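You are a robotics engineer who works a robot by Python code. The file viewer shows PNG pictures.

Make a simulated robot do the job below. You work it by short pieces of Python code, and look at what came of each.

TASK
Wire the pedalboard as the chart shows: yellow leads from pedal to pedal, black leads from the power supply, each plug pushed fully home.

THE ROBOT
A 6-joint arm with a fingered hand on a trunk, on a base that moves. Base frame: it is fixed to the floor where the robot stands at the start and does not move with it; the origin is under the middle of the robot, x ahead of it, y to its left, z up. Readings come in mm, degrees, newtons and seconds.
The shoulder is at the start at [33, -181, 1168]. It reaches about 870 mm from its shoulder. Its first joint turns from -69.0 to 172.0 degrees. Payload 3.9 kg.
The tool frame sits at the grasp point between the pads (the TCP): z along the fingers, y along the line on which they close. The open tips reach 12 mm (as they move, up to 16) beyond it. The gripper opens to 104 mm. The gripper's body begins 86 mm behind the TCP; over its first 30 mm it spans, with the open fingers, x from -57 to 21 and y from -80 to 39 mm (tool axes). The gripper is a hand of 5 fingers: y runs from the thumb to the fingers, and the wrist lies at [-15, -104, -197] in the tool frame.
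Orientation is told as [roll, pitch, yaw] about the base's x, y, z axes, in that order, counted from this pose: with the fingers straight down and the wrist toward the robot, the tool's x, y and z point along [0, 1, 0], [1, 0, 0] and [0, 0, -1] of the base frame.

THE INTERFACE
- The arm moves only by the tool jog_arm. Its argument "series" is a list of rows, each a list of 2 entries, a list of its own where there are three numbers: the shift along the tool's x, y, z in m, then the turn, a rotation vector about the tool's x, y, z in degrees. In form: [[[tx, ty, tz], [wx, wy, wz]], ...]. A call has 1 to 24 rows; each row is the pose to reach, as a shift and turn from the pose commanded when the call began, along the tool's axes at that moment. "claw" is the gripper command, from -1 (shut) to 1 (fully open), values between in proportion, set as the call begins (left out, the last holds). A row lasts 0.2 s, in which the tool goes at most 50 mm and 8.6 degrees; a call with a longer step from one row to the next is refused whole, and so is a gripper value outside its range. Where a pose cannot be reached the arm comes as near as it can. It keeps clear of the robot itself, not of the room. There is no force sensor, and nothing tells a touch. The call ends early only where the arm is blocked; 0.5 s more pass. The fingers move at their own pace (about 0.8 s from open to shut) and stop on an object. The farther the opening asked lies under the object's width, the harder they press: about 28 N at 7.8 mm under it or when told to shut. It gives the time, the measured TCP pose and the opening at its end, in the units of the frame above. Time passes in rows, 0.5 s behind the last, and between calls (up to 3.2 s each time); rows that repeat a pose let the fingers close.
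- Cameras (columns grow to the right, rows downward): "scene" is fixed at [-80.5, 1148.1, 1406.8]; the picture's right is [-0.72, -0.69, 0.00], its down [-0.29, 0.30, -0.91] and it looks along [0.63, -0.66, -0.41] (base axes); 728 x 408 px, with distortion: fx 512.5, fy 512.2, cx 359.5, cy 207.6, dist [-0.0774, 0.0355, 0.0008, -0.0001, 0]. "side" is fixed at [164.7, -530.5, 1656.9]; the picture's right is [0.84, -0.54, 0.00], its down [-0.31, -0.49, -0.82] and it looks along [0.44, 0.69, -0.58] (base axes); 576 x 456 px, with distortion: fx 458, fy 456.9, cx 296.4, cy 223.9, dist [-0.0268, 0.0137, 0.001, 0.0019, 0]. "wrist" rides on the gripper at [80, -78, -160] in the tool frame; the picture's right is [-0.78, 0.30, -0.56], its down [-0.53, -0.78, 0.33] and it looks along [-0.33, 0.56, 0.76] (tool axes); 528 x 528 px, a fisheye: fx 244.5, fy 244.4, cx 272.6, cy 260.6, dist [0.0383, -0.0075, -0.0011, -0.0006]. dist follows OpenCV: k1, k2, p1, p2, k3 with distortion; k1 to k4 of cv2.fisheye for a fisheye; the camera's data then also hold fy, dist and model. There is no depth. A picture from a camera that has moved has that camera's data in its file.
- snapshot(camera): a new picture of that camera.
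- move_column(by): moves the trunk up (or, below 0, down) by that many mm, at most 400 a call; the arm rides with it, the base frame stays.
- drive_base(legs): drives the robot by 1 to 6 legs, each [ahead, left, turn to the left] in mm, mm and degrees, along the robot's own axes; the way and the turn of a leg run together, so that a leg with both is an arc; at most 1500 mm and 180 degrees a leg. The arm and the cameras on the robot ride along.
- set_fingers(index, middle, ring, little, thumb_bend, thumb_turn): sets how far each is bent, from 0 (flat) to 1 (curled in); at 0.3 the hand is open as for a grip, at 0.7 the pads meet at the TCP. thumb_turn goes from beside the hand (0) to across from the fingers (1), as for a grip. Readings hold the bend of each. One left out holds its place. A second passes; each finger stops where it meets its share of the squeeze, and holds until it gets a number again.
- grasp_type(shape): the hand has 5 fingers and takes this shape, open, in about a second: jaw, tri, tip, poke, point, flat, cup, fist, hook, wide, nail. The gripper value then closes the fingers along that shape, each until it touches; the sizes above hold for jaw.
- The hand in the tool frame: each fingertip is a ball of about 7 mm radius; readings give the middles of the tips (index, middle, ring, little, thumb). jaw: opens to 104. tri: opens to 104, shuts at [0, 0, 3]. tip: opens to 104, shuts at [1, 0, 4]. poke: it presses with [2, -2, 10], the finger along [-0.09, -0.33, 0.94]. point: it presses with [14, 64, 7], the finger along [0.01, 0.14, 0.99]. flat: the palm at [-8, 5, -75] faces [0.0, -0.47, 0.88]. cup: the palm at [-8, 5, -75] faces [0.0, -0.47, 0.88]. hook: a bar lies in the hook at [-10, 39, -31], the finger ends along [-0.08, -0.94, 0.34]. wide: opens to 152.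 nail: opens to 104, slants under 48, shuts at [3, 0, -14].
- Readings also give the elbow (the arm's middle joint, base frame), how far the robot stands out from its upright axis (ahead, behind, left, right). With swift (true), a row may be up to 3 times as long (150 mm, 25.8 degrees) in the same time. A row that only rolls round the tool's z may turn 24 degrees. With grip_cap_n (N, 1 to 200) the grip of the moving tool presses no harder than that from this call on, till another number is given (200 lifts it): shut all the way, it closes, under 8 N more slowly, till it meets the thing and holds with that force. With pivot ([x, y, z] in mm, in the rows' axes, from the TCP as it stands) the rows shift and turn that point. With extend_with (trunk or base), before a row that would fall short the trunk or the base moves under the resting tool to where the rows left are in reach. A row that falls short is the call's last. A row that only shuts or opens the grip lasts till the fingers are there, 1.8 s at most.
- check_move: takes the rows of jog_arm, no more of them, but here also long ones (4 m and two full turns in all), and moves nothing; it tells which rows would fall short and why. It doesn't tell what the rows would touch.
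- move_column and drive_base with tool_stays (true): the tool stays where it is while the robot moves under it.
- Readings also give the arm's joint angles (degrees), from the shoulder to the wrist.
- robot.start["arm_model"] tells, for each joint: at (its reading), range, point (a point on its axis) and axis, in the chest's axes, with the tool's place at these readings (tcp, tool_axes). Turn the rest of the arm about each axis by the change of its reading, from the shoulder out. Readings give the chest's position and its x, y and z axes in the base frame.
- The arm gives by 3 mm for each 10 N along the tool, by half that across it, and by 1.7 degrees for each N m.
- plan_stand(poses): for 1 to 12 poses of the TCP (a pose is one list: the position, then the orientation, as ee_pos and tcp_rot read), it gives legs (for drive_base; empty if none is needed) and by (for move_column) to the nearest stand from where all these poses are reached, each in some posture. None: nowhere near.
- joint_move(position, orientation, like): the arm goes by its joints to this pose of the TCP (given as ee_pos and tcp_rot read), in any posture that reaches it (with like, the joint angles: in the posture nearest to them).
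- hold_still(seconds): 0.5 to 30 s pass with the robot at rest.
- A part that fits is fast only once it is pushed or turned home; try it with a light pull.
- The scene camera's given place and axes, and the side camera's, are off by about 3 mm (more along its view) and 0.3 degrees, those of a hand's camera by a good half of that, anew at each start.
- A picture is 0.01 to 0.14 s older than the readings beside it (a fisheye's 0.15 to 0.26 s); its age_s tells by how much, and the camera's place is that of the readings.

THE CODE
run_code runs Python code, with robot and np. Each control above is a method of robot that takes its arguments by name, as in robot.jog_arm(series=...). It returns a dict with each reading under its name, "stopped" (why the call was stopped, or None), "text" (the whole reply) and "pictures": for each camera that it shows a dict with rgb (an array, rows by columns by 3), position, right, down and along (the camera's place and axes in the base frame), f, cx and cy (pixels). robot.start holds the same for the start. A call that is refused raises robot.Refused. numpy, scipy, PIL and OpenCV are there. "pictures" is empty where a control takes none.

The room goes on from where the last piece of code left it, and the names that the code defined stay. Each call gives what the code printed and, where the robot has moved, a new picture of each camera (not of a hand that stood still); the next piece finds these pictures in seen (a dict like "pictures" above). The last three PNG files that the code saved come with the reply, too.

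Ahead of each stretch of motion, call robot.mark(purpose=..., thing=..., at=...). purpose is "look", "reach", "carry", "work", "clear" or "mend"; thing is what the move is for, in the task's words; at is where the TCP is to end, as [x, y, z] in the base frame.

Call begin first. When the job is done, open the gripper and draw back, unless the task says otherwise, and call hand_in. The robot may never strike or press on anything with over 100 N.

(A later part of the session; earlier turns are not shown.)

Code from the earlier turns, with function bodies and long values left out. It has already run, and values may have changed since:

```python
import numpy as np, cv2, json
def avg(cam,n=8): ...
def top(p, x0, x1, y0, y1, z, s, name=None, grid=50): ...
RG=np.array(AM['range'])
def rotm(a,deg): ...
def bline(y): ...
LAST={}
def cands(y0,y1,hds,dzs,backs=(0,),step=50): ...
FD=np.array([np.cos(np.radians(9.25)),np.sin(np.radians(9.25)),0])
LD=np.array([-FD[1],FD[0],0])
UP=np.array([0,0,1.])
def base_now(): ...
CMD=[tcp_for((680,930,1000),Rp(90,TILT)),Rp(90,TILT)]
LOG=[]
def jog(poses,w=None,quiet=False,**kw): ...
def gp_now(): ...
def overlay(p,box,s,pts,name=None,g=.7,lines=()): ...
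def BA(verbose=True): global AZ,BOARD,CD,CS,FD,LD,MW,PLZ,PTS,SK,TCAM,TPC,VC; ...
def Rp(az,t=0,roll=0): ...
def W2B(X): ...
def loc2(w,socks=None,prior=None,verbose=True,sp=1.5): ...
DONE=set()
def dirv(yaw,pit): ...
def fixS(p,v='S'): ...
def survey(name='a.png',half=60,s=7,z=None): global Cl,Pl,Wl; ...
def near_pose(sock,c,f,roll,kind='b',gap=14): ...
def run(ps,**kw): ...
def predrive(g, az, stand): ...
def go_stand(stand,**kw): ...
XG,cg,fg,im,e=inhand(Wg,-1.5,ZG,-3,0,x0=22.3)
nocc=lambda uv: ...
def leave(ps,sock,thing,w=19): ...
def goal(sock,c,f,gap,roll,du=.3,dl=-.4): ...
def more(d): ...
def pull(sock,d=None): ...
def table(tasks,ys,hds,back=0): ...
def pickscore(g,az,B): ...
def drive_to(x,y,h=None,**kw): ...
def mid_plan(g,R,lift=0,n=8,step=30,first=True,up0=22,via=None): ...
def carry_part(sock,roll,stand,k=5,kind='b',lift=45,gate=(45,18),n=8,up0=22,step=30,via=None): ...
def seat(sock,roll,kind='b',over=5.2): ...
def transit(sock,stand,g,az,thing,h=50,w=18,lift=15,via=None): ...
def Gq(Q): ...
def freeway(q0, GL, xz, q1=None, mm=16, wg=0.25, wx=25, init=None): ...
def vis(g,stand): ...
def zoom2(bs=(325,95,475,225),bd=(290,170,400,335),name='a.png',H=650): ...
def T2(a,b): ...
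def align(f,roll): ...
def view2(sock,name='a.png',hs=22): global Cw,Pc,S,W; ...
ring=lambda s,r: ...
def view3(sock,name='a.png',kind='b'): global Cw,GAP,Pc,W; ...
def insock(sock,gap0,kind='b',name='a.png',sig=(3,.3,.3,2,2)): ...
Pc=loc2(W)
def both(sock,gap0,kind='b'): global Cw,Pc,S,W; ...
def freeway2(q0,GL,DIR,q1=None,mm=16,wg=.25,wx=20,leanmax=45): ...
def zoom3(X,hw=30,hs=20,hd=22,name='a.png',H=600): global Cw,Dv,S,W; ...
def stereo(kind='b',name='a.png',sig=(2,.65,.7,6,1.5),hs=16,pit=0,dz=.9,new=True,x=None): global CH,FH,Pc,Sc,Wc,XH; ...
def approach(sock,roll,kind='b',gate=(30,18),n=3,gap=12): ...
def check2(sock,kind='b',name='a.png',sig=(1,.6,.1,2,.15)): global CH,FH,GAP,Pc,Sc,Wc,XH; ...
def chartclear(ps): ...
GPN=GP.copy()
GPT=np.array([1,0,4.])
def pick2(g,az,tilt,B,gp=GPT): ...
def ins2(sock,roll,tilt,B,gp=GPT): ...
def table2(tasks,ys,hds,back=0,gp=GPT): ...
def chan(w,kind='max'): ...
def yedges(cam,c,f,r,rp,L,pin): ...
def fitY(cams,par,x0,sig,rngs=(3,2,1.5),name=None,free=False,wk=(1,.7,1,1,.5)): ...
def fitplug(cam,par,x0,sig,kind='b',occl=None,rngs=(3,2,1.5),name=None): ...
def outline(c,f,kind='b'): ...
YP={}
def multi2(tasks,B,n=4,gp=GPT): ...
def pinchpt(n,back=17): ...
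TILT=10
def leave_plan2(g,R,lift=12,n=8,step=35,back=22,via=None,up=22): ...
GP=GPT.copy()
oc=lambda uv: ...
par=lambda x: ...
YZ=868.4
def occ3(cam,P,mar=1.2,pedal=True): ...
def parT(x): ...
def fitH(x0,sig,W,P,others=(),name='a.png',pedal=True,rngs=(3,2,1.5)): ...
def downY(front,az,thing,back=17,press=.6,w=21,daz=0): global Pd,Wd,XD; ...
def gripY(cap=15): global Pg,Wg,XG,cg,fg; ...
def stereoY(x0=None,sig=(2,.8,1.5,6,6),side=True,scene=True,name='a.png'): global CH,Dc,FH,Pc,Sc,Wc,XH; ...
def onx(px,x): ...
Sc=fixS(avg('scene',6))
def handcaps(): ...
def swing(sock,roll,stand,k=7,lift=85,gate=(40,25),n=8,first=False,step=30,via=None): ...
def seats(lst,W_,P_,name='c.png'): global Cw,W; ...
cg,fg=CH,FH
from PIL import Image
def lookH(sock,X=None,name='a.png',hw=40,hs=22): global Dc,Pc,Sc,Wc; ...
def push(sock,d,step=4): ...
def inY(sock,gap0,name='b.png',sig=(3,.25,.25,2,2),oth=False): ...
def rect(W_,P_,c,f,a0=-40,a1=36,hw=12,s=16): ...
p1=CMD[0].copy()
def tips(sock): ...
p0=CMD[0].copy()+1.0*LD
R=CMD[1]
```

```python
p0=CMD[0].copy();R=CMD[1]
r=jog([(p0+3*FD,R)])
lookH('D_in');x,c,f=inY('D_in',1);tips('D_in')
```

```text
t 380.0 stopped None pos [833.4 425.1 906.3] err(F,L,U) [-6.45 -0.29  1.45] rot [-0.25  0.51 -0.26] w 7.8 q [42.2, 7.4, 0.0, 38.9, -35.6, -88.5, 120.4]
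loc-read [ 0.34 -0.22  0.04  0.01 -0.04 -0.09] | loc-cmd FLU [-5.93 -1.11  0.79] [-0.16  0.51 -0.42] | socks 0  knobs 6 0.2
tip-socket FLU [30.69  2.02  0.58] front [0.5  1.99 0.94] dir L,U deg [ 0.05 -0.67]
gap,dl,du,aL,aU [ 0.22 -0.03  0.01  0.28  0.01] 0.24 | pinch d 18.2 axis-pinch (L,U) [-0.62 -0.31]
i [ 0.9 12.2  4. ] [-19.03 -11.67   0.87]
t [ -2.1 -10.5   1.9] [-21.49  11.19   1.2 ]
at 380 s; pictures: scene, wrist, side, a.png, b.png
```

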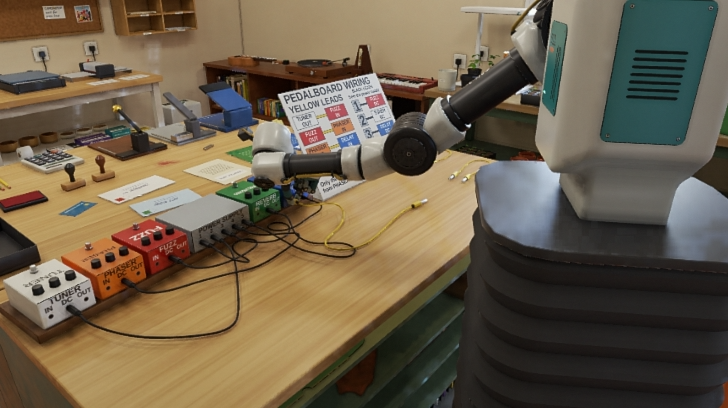

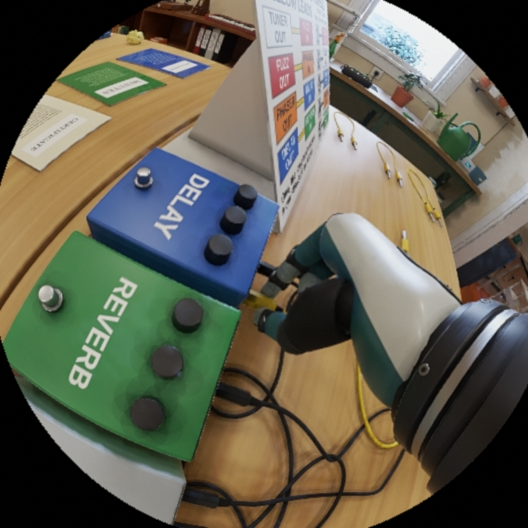

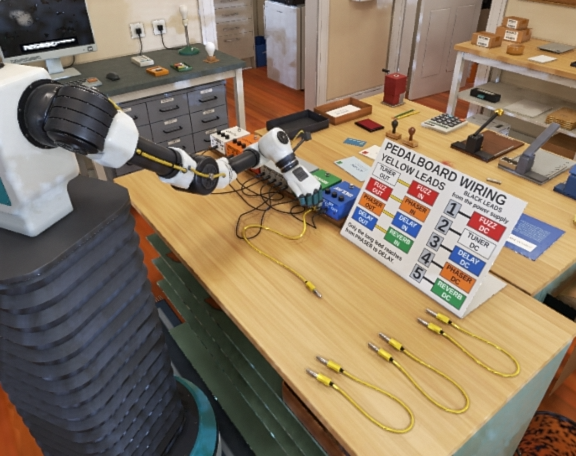

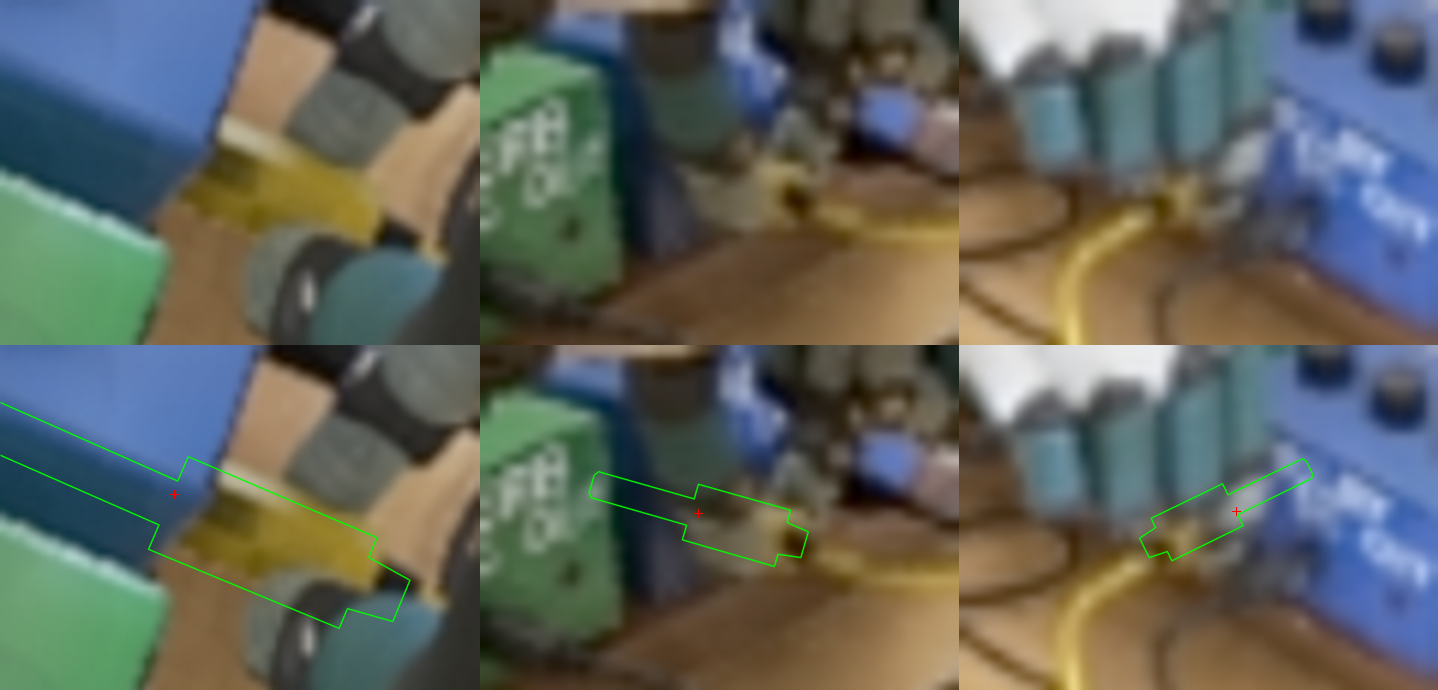

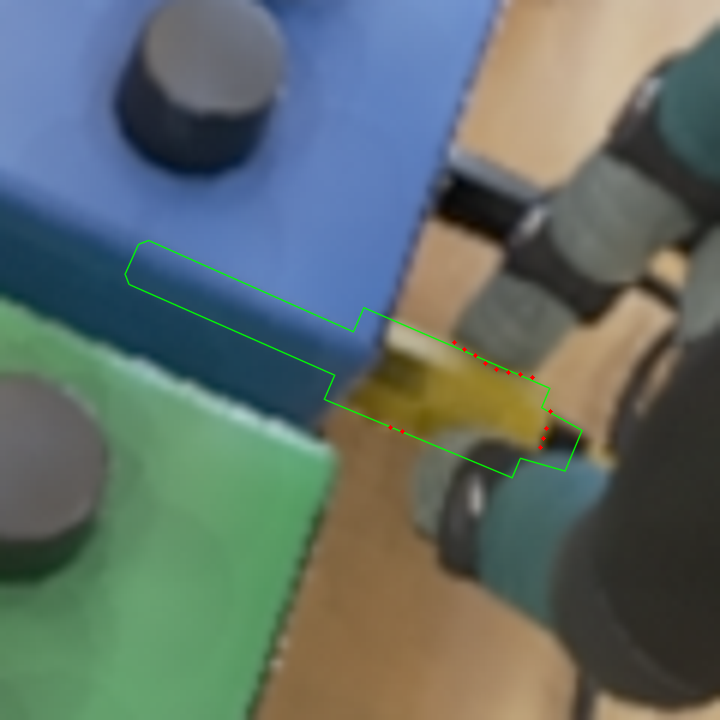

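```python
p0=CMD[0].copy();R=CMD[1];robot.mark(purpose='work',thing='light pull on plug in D_in',at=[float(v) for v in p0-9.5*FD])
r=jog([(p0-5*FD-.6*LD+.3*UP,R),(p0-9.5*FD-1.2*LD+.6*UP,R)])
lookH('D_in');x,c,f=inY('D_in',1);tips('D_in')
```

```text
t 380.7 stopped None pos [831.7 423.5 905.8] err(F,L,U) [ 1.12 -0.4   0.35] rot [-0.08 -0.07 -0.23] w 7.9 q [40.0, 7.4, 0.0, 43.2, -35.4, -89.6, 119.6]
loc-read [ 1.43  0.36 -0.56 -0.02 -0.05 -0.11] | loc-cmd FLU [ 2.54 -0.24  0.05] [-0.02 -0.03 -0.24] | socks 0  knobs 6 0.22
tip-socket FLU [29.69  1.86  0.95] front [-0.51  1.73  1.01] dir L,U deg [ 0.23 -0.12]
gap,dl,du,aL,aU [-0.1  -0.05  0.02  0.29  0.37] 0.24 | pinch d 19.5 axis-pinch (L,U) [-0.33 -0.31]
i [ 1.2 10.5  4.9] [-19.43 -10.35  -0.14]
t [-0.2 -9.5  0.9] [-20.93   9.86   2.51]
at 381 s; pictures: scene, wrist, side, a.png, b.png
```

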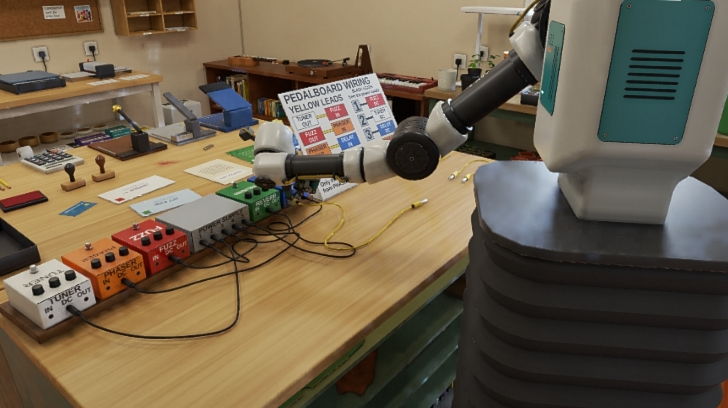

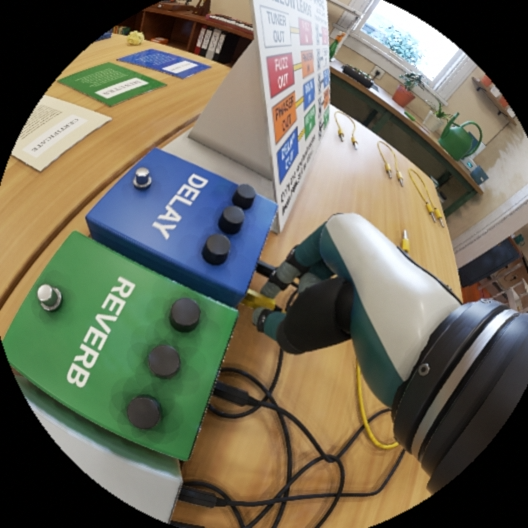

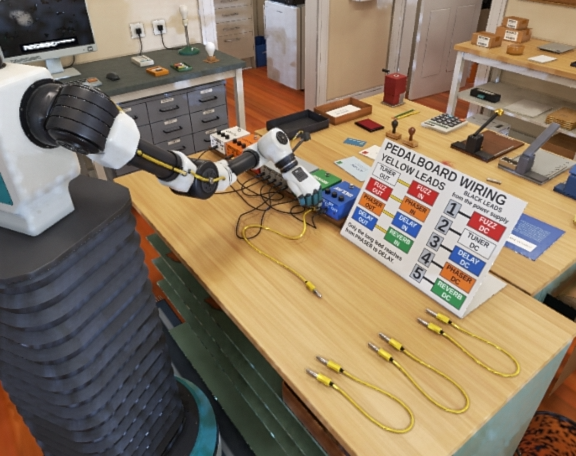

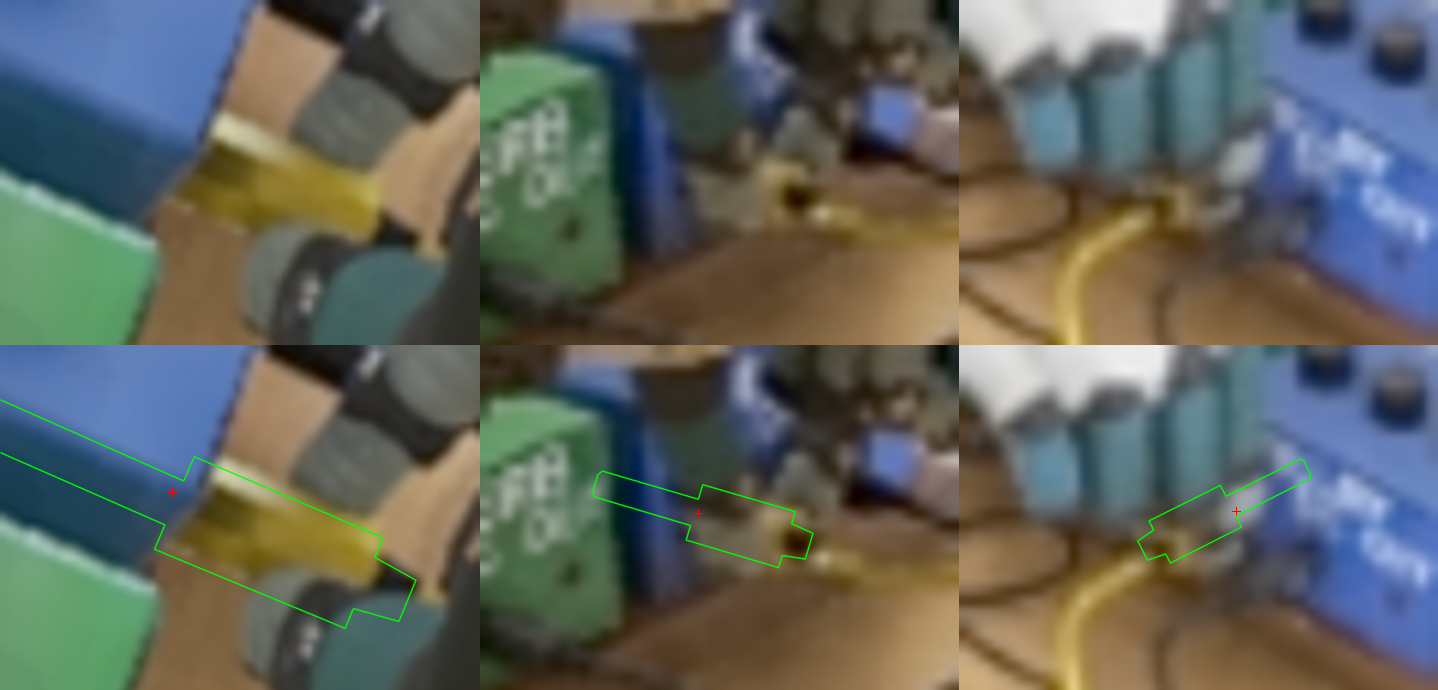

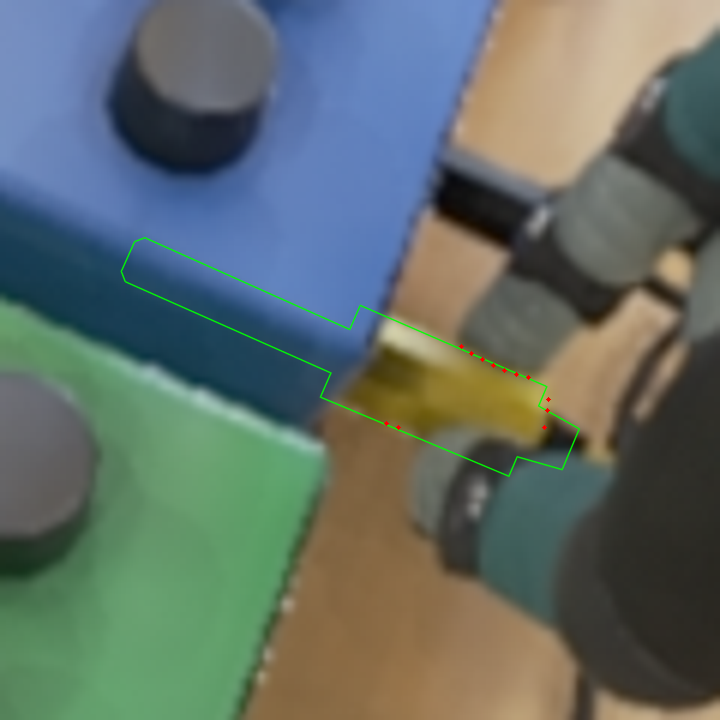

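```python
DONE.add('D_in')
a=top(Dc,480,900,-20,480,YZ,1.6,grid=50);b=top(Sc,480,900,-20,480,YZ,1.6,grid=50);Image.fromarray(np.hstack([a,b])).save('a.png')
par=lambda x:(np.array([x[0],x[1],YZ]),dirv(x[2],0))
print(base_now())
a=top(Dc,570,690,70,200,YZ,5,grid=10);b=top(Sc,570,690,70,200,YZ,5,grid=10);Image.fromarray(np.hstack([a,b])).save('b.png')
```

```text
[140.  463.5  35.8]
at 381 s; pictures: a.png, b.png
```

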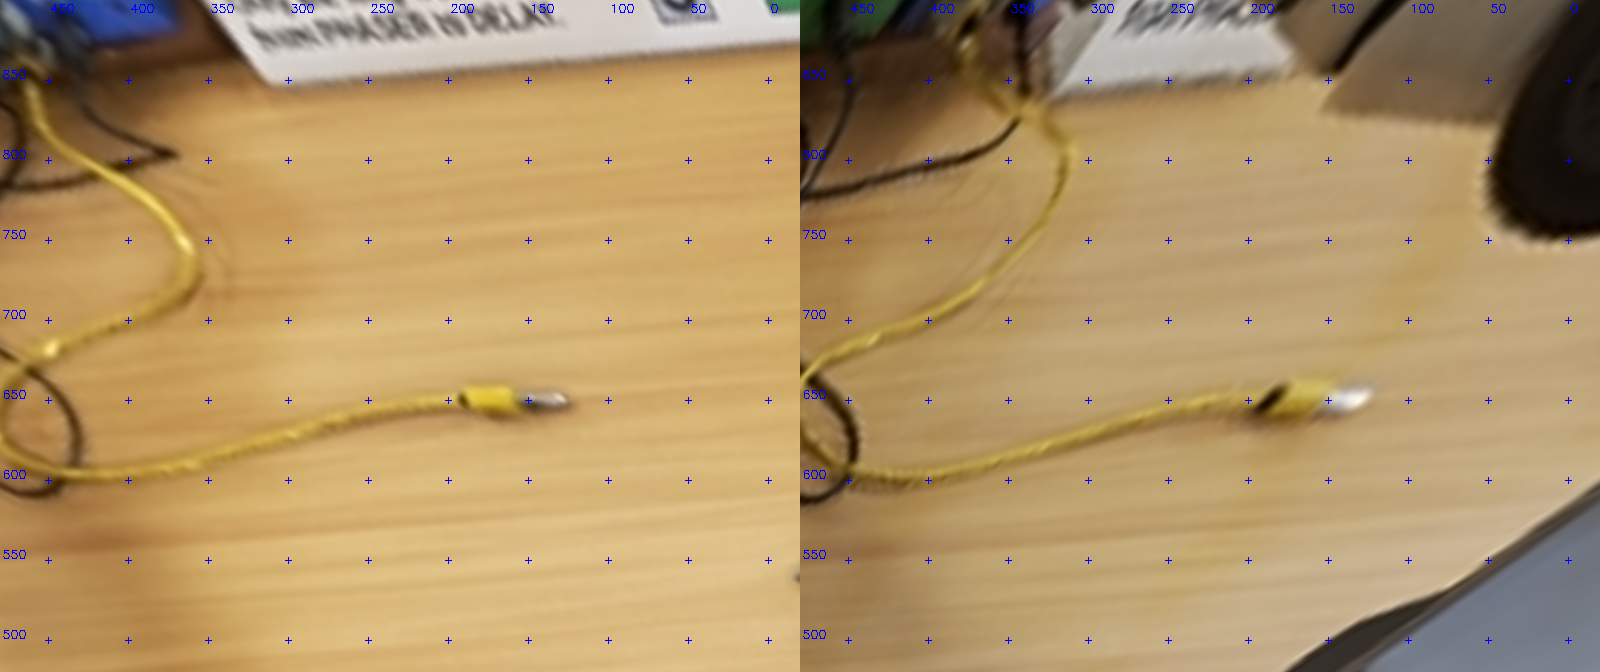

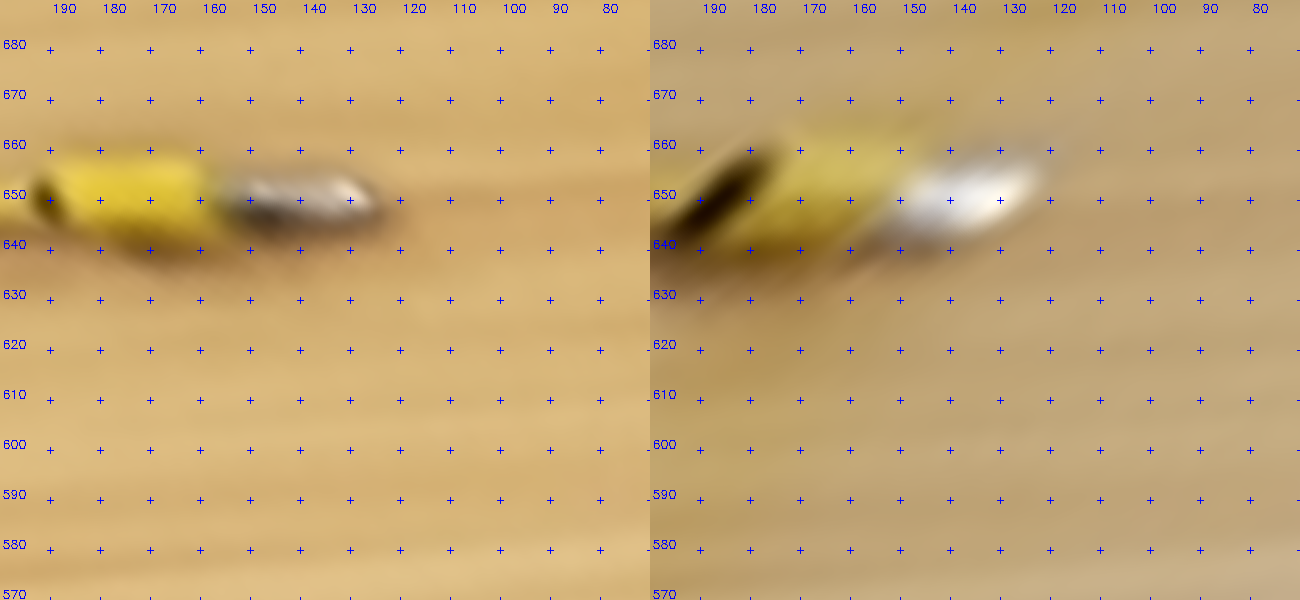

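```python
YP['Lb']=(650.5,156.5,269)
gL=pinchpt('Lb');print(gL,SK['P_out'],RG)
table2([(gL,269,10)],np.arange(100,451,50),[40,45,50,55,60,65,70,75,80])
table2([(gL,269,10)],np.arange(100,451,50),[40,45,50,55,60,65,70,75,80],back=20)
table2([('P_out',0,12),('P_out',5,12),('P_in',-3,12)],np.arange(700,1051,50),[20,25,30,35,40,45])
```

```text
[650.8 173.5 868.4] [786.21 843.39 901.64] [[ -66.  170.]
 [ -23.  147.]
 [   0.    0.]
 [   2.  144.]
 [-164.  164.]
 [-115.  115.]
 [-172.  172.]]
[(array([650.8, 173.5, 868.4]), 269, 10)]
      40 45 50 55 60 65 70 75 80
 100   .  .  .  .  .  2 14  7  .
 150   .  .  .  .  0 11  6  .  .
 200   .  .  .  .  8  7  .  .  .
 250   .  .  .  5  9  .  .  .  .
 300   .  .  1 12  .  .  .  .  .
 350   .  .  9  .  .  .  .  .  .
 400   .  3  .  .  .  .  .  .  .
 450   .  9  .  .  .  .  .  .  .
[(array([650.8, 173.5, 868.4]), 269, 10)]
      40 45 50 55 60 65 70 75 80
 100   .  .  .  .  .  1 11 11  .
 150   .  .  .  .  .  9 11  .  .
 200   .  .  .  .  6 12  .  .  .
 250   .  .  .  2 13  .  .  .  .
 300   .  .  . 10  .  .  .  .  .
 350   .  .  5  .  .  .  .  .  .
 400   .  . 11  .  .  .  .  .  .
 450   .  4  .  .  .  .  .  .  .
[('P_out', 0, 12), ('P_out', 5, 12), ('P_in', -3, 12)]
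      20 25 30 35 40 45 |  20 25 30 35 40 45 |  20 25 30 35 40 45
 700   .  .  .  . 11  8 |   .  .  .  8 11  7 |   .  .  .  .  .  .
 750   .  .  5 13 10  6 |   .  .  9 13  9  6 |   .  .  .  .  .  8
 800   .  8 13 12  8  5 |   5  9 14 11  8  4 |   .  .  . 11 10  6
 850   8 13 15 11  7  4 |   9 14 14 10  7  3 |   .  4 11 12  9  5
 900  13 18 14 11  7  3 |  15 17 13 10  6  3 |   6 11 15 11  8  4
 950  19 18 14 10  7  4 |  20 16 13 10  7  6 |  11 16 15 11  7  3
1000  21 18 14 11  9  8 |  20 16 13 11 10 11 |  16 18 14 11  7  4
1050  22 19 15 13 12 16 |  20 17 15 14 15 13 |  22 18 14 11  8  6
at 381 s; pictures: none, as the robot has not moved
```

```python
multi2([(gL,269,10),(gL+UP*42,269,10),(gL,264,10),(gL,274,10)],cands(250,420,np.arange(48,62,1.),(170,),backs=(10,20,30,40),step=25),n=6)
```

```text
[122. 250.  59. 170.] [ 9.  8. 12.  6.] [[-8, 56, 0, 85, 83, -106, -119], [-14, 66, 0, 92, 94, -102, -115], [-9, 57, 0, 85, 86, -103, -116], [-7, 54, 0, 86, 79, -109, -123]]
[152. 250.  57. 170.] [ 9.  8. 12.  5.] [[-10, 54, 0, 93, 82, -106, -115], [-15, 65, 0, 99, 93, -101, -111], [-12, 56, 0, 92, 86, -103, -112], [-9, 53, 0, 93, 79, -110, -118]]
[119. 275.  57. 170.] [ 8.  8. 11.  5.] [[-8, 56, 0, 84, 81, -107, -122], [-13, 66, 0, 91, 93, -103, -118], [-9, 57, 0, 84, 85, -104, -119], [-7, 54, 0, 85, 78, -110, -126]]
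[132. 250.  58. 170.] [ 8. 10. 11.  5.] [[-8, 55, 0, 88, 82, -107, -118], [-13, 65, 0, 94, 93, -103, -114], [-9, 56, 0, 87, 85, -104, -115], [-7, 53, 0, 89, 78, -110, -121]]
[142. 250.  58. 170.] [10.  5. 13.  7.] [[-11, 56, 0, 90, 83, -105, -116], [-16, 66, 0, 97, 95, -100, -112], [-12, 57, 0, 90, 87, -102, -113], [-10, 54, 0, 91, 80, -108, -120]]
[149. 275.  55. 170.] [ 8.  7. 11.  5.] [[-10, 55, 0, 92, 81, -107, -118], [-15, 65, 0, 98, 93, -102, -113], [-11, 56, 0, 91, 85, -104, -114], [-9, 53, 0, 93, 78, -110, -121]]
at 381 s; pictures: none, as the robot has not moved
```

```python
stand=(137,250,58.2)
gv,azv=predrive(gL+UP*44,269,stand);print(gv,azv)
ps=leave_plan2(gv,Rp(azv,TILT),lift=55,n=8)
print(chartclear(ps));print([ (p+R@GP).round(0).tolist() for p,R in ps[:8]])
```

```text
[585.88 196.98 912.4 ] 246.6
   [798. 389. 953.] FLU [ -61. -239.   51.] az 29 lean 5 xz 0.02
   [781. 365. 969.] FLU [ -82. -261.   67.] az 58 lean 15 xz -0.1
   [755. 339. 978.] FLU [-112. -282.   76.] az 91 lean 24 xz -0.16
   [727. 309. 979.] FLU [-144. -307.   77.] az 126 lean 31 xz -0.14
   [699. 278. 971.] FLU [-177. -333.   70.] az 160 lean 36 xz -0.01
   [670. 247. 955.] FLU [-211. -359.   54.] az 191 lean 34 xz 0.18
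   [633. 219. 933.] FLU [-252. -381.   31.] az 221 lean 24 xz 0.27
   [586. 197. 912.] FLU [-302. -395.   11.] az 247 lean 10 xz 0.17
39 (array([ -12.,   64.,    0.,   95.,   93., -104., -112.]), np.float64(10.5)) 10.651665072189928
[999, 999, 999, 999, 999, 999, 999, 999, 999, 132, 125, 121, 116, 110, 106, 102, 99, 97, 96, 95, 96, 98, 101, 105, 110, 117, 125, 170, 182, 157, 169, 184, 199, 215, 212, 212, 211, 210, 209]
[[832.0, 424.0, 902.0], [832.0, 424.0, 902.0], [829.0, 423.0, 909.0], [825.0, 423.0, 916.0], [821.0, 423.0, 924.0], [811.0, 421.0, 931.0], [800.0, 419.0, 938.0], [799.0, 414.0, 940.0]]
at 381 s; pictures: none, as the robot has not moved
```

```python
def leave_go(ps,stand,thing,at,prev,w0=15,w1=22):
    k=max(len(ps)-24,9);robot.mark(purpose='clear',thing=prev,at=[float(v) for v in ps[k-1][0]]);jog(ps[:k],w=w0,quiet=True)
    robot.mark(purpose='reach',thing=thing,at=[float(v) for v in at]);run(ps[k:],w=w1)
    if stand is not None: go_stand(stand)
leave_go(ps,stand,'second plug of the long yellow lead',gL+UP*44-Rp(269,TILT)@GP,'plug in D_in')
im=survey(z=YZ);print(gp_now())
```

```text
24 (array([ -13.,   64.,    0.,   96.,   93., -104., -112.]), np.float64(10.2))
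t 390.5 stopped None pos [587.6 199.1 918.6] err(F,L,U) [1.14 0.4  2.43] rot [-0.09  0.04  0.  ] w 18.6 q [-12.6, 65.5, 0.0, 96.3, 94.1, -104.0, -110.8]
{'time': 392.9, 'stopped': None, 'ee_pos': [652.2, 181.8, 917.5], 'tcp_rot': [10.1, 0.0, 179.3], 'width': 18.6, 'joint angles': [-12.6, 65.4, 0.0, 96.5, 94.1, -104.0, -110.6], 'robot x, y, heading': [139.6, 250.9, 58.0]}
cmd-read [ 0.46 -2.17 -0.44]
loc-read [0. 0. 0. 0. 0. 0.] | loc-cmd FLU [0.12 2.3  1.22] [-0.04 -0.01  0.16] | socks 0  knobs 0 
[652.63 177.95 913.29]
at 393 s; pictures: scene, wrist, side, a.png
```

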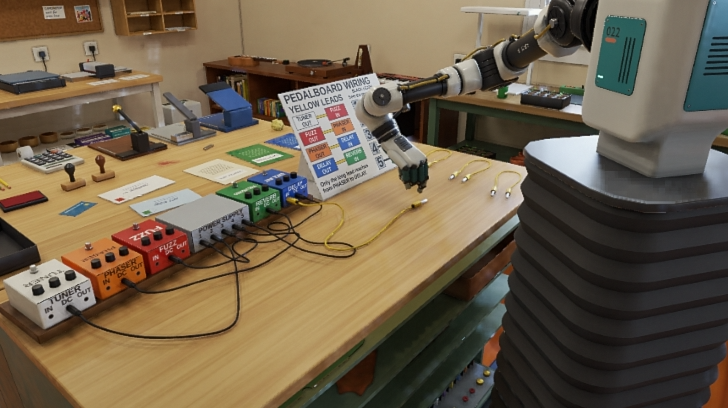

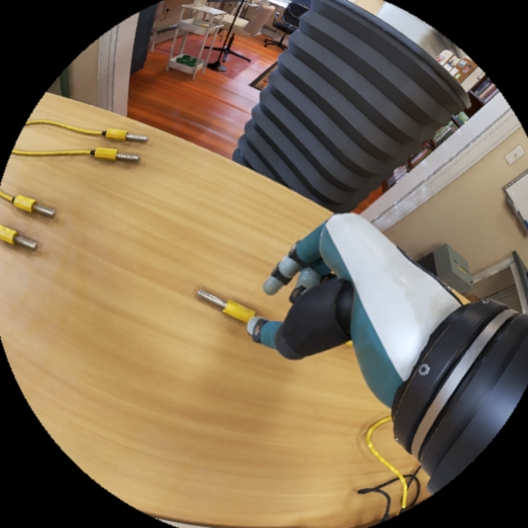

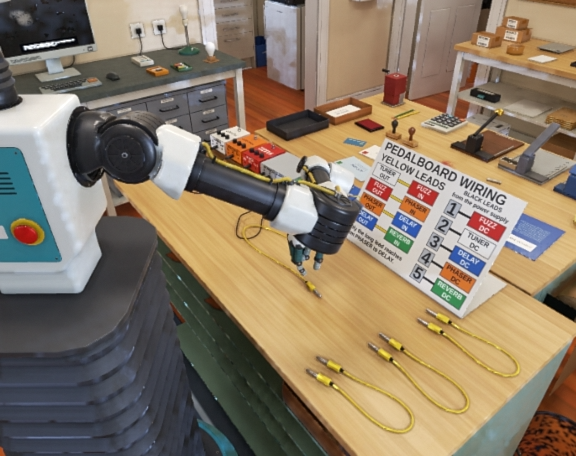

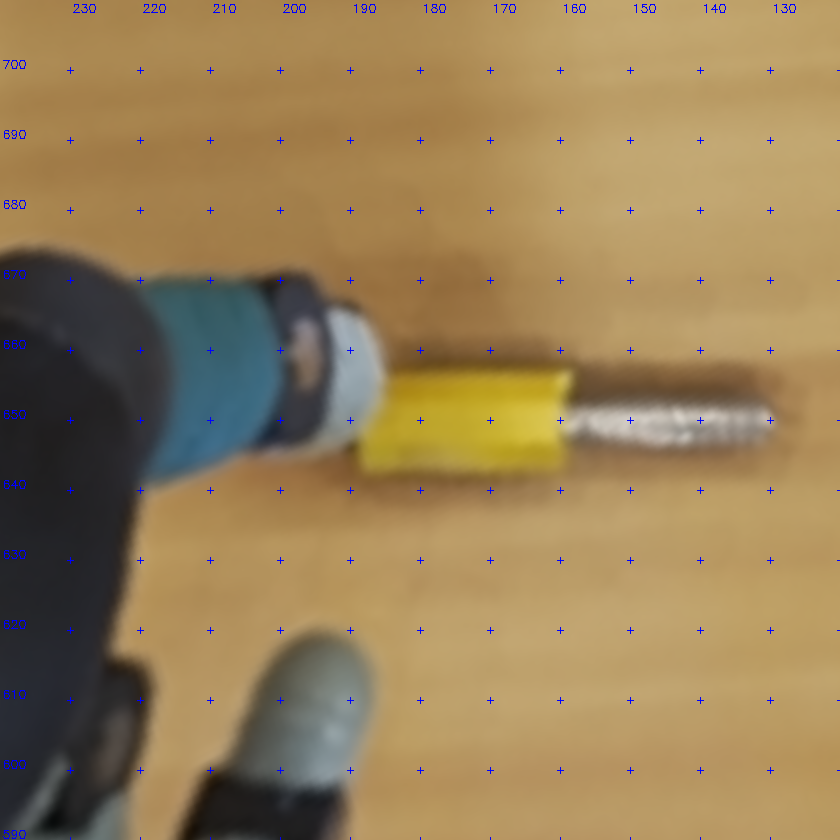

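```python
print(LAST['fingertips'])
downY((650,160),270,'second plug of the long yellow lead',back=18,w=24)
```

```text
[[0.5, 16.7, 4.2], [-9.0, -3.4, -46.7], [-24.3, -7.1, -54.9], [-35.8, -8.1, -62.7], [-0.4, -18.3, 2.9]]
on table [649.82 159.5  269.49] 0.12
6 (array([  -9.,   55.,    0.,   90.,   83., -107., -116.]), np.float64(7.6))
t 394.4 stopped None pos [649.1 177.7 873.7] err(F,L,U) [-0.51  0.9   2.75] rot [-0.14 -0.01 -0.13] w 22.6 q [-8.8, 55.3, 0.0, 90.3, 82.9, -107.8, -115.1]
loc-read [0. 0. 0. 0. 0. 0.] | loc-cmd FLU [0.25 0.87 2.71] [-0.16 -0.01 -0.12] | socks 0  knobs 0 
d,y,h,yaw,pitch [19.65 -1.2   1.51 -0.92 10.    6.51  3.39] 0.09
[[0.5, 19.5, 4.0], [-9.0, -3.4, -46.7], [-24.3, -7.1, -54.9], [-35.8, -8.1, -62.7], [0.0, -19.7, 3.1]] [649.83 176.11 869.9 ]
at 394 s; pictures: scene, wrist, side, b.png, a.png
```

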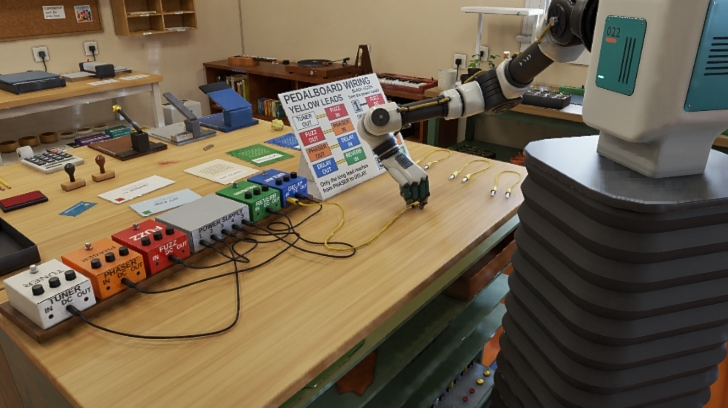

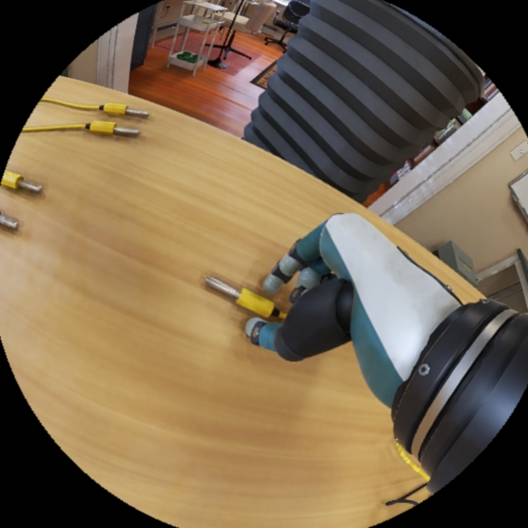

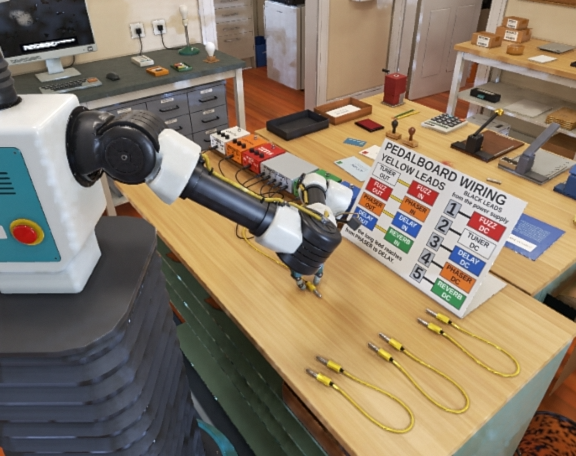

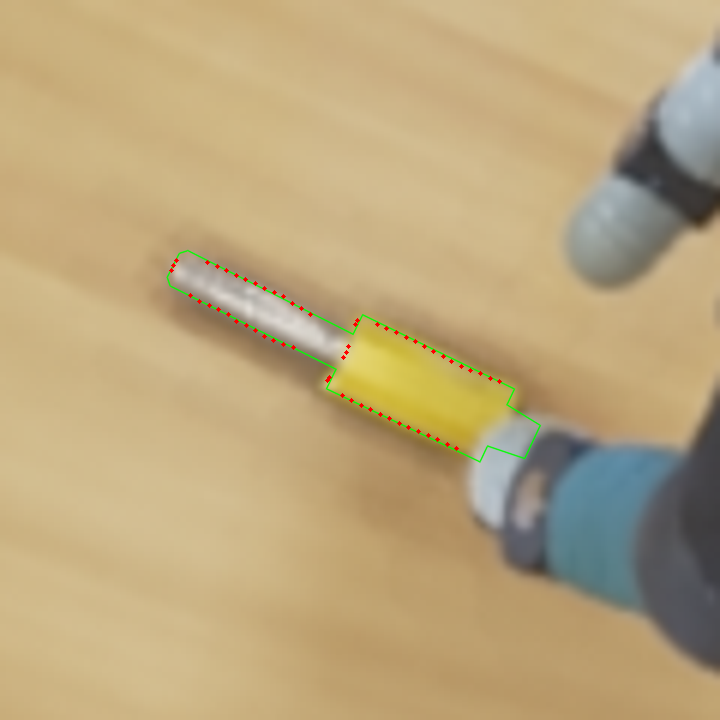

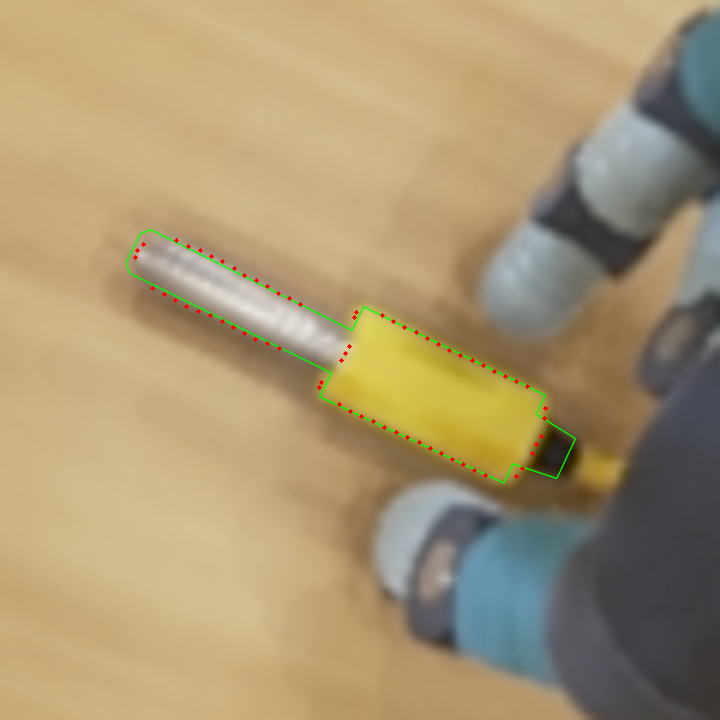

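```python
gripY(15)
stand=(bline(900),900,26.)
ps,at=swing('P_out',4,stand,k=7,lift=95,first=True)
```

```text
t 396.1 stopped None pos [648.9 177.8 873.4] err(F,L,U) [-0.69  1.03  2.45] rot [-0.14 -0.01 -0.13] w 9.2 q [-8.8, 55.3, 0.0, 90.3, 82.9, -107.8, -115.1]
[[2.0, 11.1, 4.2], [-1.0, -11.5, 3.0]]
loc-read [0. 0. 0. 0. 0. 0.] | loc-cmd FLU [0.11 1.01 2.42] [-0.15 -0.01 -0.11] | socks 0  knobs 0 
d,y,h,yaw,pitch [18.91 -0.37  1.51 -8.21 10.    6.56  3.4 ] 0.14
[  27.25   -2.14    0.     74.96  -37.21 -106.72  109.91] 8.284607674409813
   [679. 224. 926.] FLU [-205. -383.   24.] az 248 lean 25 xz 0.26
   [694. 273. 963.] FLU [-182. -337.   61.] az 221 lean 34 xz 0.12
   [699. 318. 989.] FLU [-171. -293.   88.] az 192 lean 34 xz -0.1
   [ 701.  362. 1002.] FLU [-162. -251.  100.] az 157 lean 27 xz -0.19
   [ 704.  403. 1000.] FLU [-152. -210.   98.] az 122 lean 17 xz -0.12
   [707. 440. 984.] FLU [-143. -174.   82.] az 88 lean 12 xz -0.0
   [699. 471. 957.] FLU [-146. -142.   55.] az 57 lean 11 xz 0.07
   [672. 497. 929.] FLU [-169. -112.   27.] az 32 lean 10 xz 0.17
31 (array([  24.,    8.,    0.,   88.,  -21., -107.,   82.]), np.float64(7.7)) chart 142
after drive [695.96 789.97 956.93] [-97.67 172.81  55.29]
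at 396 s; pictures: scene, wrist, side, a.png
```

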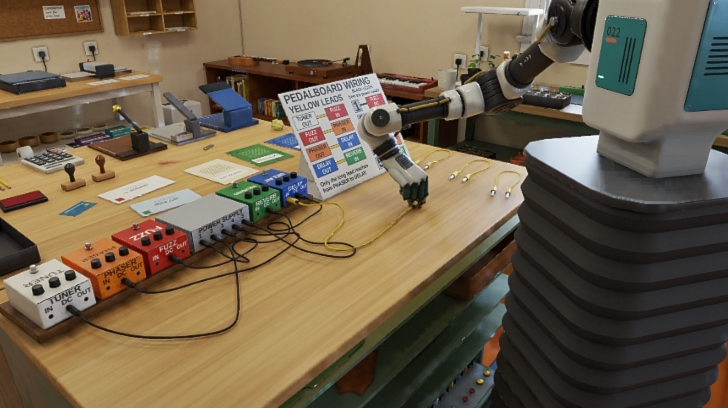

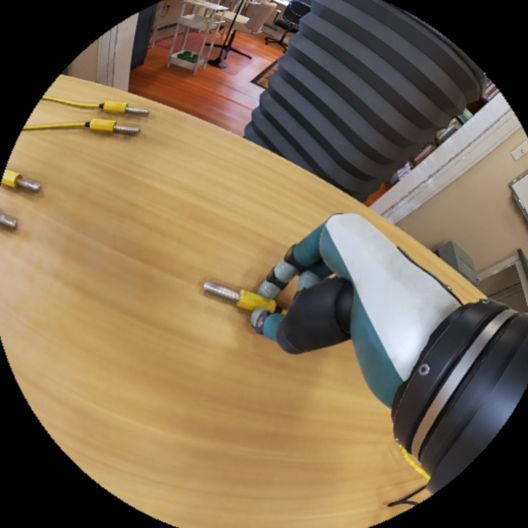

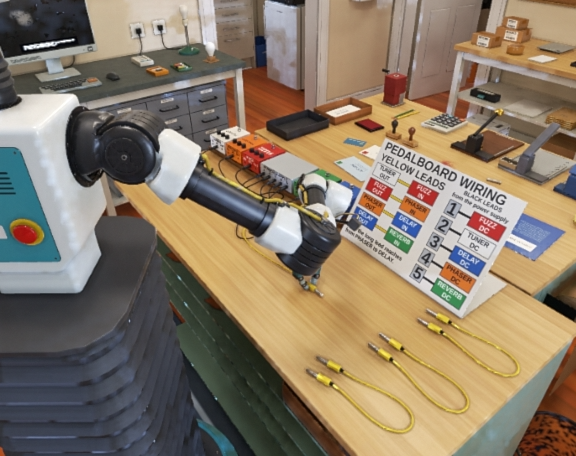

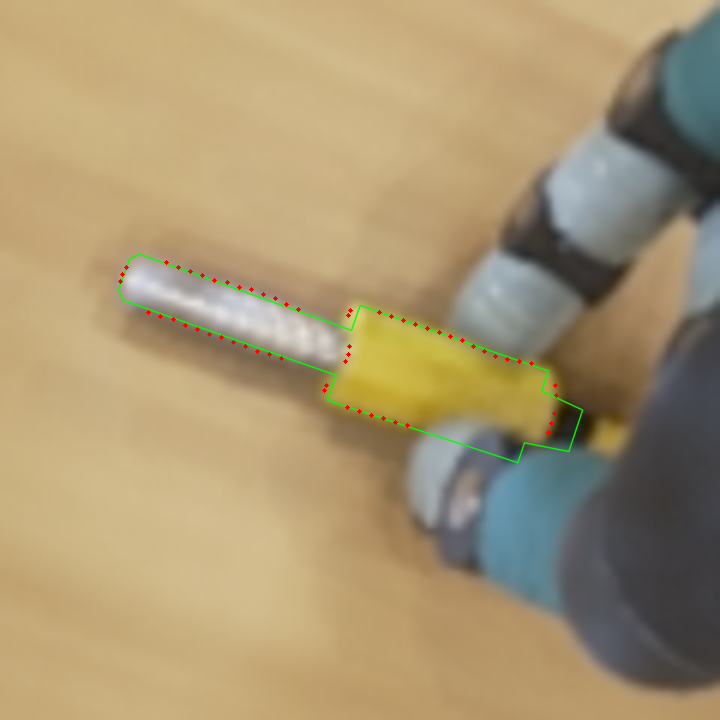

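```python
def ins_tab(sock,roll,ys,hds,back=0):
    gn,Rn_=near_pose(sock,cg,fg,roll,'y',10);az=np.degrees(np.arctan2(Rn_[1,0],Rn_[0,0]));t=np.degrees(np.arcsin(Rn_[2,0]));print(az,t)
    table2([(gn-25*FD+20*UP,az,t),(gn+45*FD,az,t)],ys,hds,back=back)
ins_tab('P_out',4,np.arange(800,1051,50),[15,18,21,24,27,30,33])
```

```text
0.4996010924373165 9.515331468356196
[(array([703.22, 829.37, 923.61]), np.float64(0.4996010924373165), np.float64(9.515331468356196)), (array([772.3 , 840.65, 903.61]), np.float64(0.4996010924373165), np.float64(9.515331468356196))]
      15 18 21 24 27 30 33 |  15 18 21 24 27 30 33
 800   .  2  5  7  5  3  1 |   .  .  .  .  . 11 13
 850   4  6  9  7  5  3  0 |   .  .  . 11 16 13 11
 900   8 10  8  6  4  2  0 |   .  8 17 17 15 13 10
 950  12 10  8  6  4  1  . |  11 19 19 17 15 13 10
1000  13 10  8  6  4  1  . |  18 22 20 18 15 13 11
1050  13 11  9  7  4  2  0 |  20 23 21 19 17 15 13
at 396 s; pictures: none, as the robot has not moved
```

```python
stand=(bline(940)-15,940,20.5)
ps,at=swing('P_out',4,stand,k=7,lift=95,first=True)
def drivetrace(g,stand):
    b=base_now();o=[]
    for s in np.linspace(0,1,6):
        x=np.r_[b[:2]*(1-s)+np.array(stand[:2])*s,0]+rotm(UP,(stand[2]-b[2])*s)@(g-np.r_[b[:2],0]);o.append(W2B(x).round(0).tolist())
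    return o
print(drivetrace(ps[-1][0]+ps[-1][1]@GP,stand))
```

```text
[  31.25   -2.43    0.     68.58  -37.11 -101.87  107.03] 13.128423623847993
   [682. 230. 926.] FLU [-201. -377.   24.] az 248 lean 23 xz 0.24
   [699. 283. 963.] FLU [-176. -328.   61.] az 221 lean 32 xz 0.1
   [705. 331. 989.] FLU [-162. -282.   88.] az 191 lean 32 xz -0.08
   [ 708.  376. 1002.] FLU [-152. -237.  100.] az 157 lean 25 xz -0.15
   [ 712.  420. 1000.] FLU [-141. -195.   98.] az 122 lean 17 xz -0.09
   [715. 461. 984.] FLU [-132. -155.   82.] az 89 lean 14 xz 0.01
   [709. 496. 957.] FLU [-132. -120.   55.] az 60 lean 12 xz 0.07
   [685. 527. 929.] FLU [-151.  -85.   27.] az 38 lean 10 xz 0.17
31 (array([  28.,    7.,    0.,   83.,  -20., -104.,   80.]), np.float64(7.7)) chart 142
after drive [686.71 787.3  957.1 ] [-107.23  171.66   55.47]
[[-132.0, -120.0, 55.0], [-106.0, -62.0, 55.0], [-91.0, -5.0, 55.0], [-86.0, 52.0, 55.0], [-91.0, 110.0, 55.0], [-107.0, 172.0, 55.0]]
at 396 s; pictures: none, as the robot has not moved
```

```python
robot.mark(purpose='carry',thing='second plug of the long yellow lead to P_out',at=[float(v) for v in at])
run(ps)
print(np.array(LAST['fingertips'])[[0,4]].tolist())
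```

```text
31 (array([  28.,    7.,    0.,   83.,  -20., -104.,   80.]), np.float64(7.7))
t 404.0 stopped None pos [708.1 495.1 961.1] err(F,L,U) [-0.83  1.15  0.15] rot [0.05 0.07 0.06] w 8.0 q [28.1, 7.2, 0.0, 82.2, -19.9, -103.3, 80.2]
[[2.0, 11.1, 4.2], [2.6, -11.6, 2.9]]
at 404 s; pictures: scene, wrist, side
```

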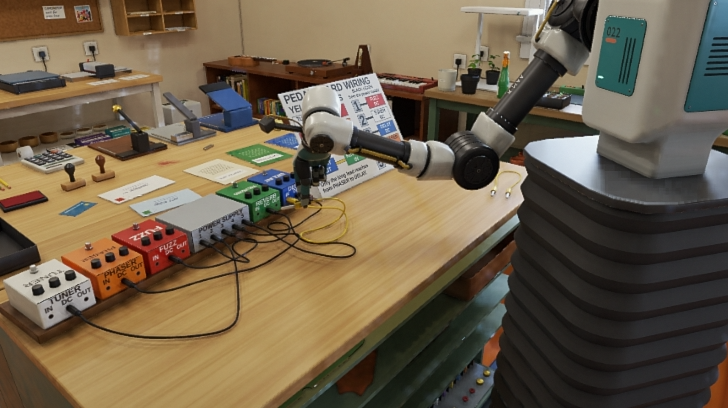

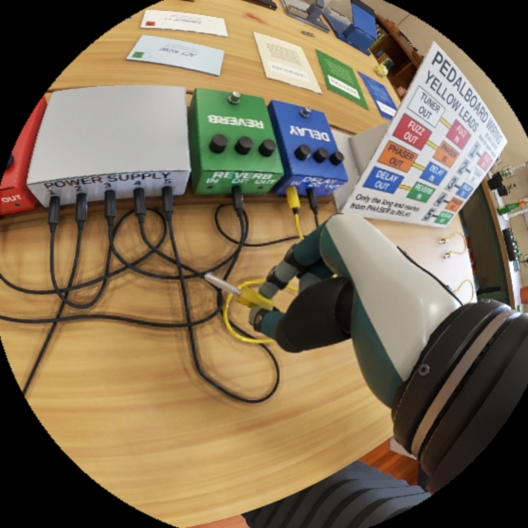

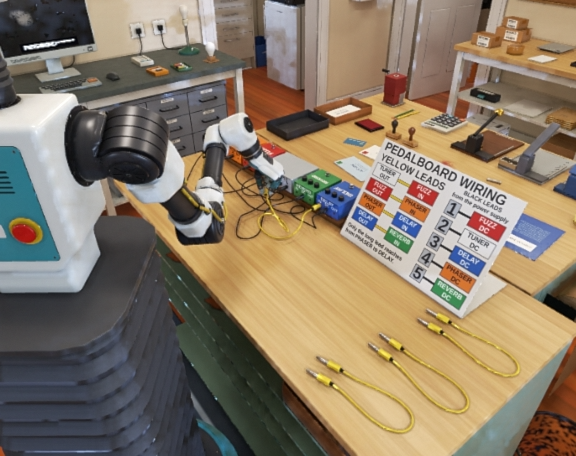

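```python
def crop(cam,box,s,g=.85): return overlay(cam,box,s,[],g=g)
S=avg('scene',6);Dv=avg('side',6);W=avg('wrist',4)
a=crop(S,(270,180,370,270),7);b=crop(Dv,(230,170,330,260),7);Image.fromarray(np.hstack([a,b])).save('a.png')
Wc=W;Pc=loc2(W);XH,CH,FH=fitH(XG,(2,.8,1.5,8,6),Wc,Pc,[(fixS(S),1)],name='b.png')
```

```text
loc-read [-0.    0.74  0.49 -0.2  -0.05  0.25] | loc-cmd FLU [-0.28  1.73  1.51] [-0.14  0.01  0.26] | socks 4 0.16 knobs 5 0.1
d,y,h,yaw,pitch [20.55 -0.1   2.66  0.12  7.79  7.04  3.48] 0.18
at 404 s; pictures: a.png, b.png
```

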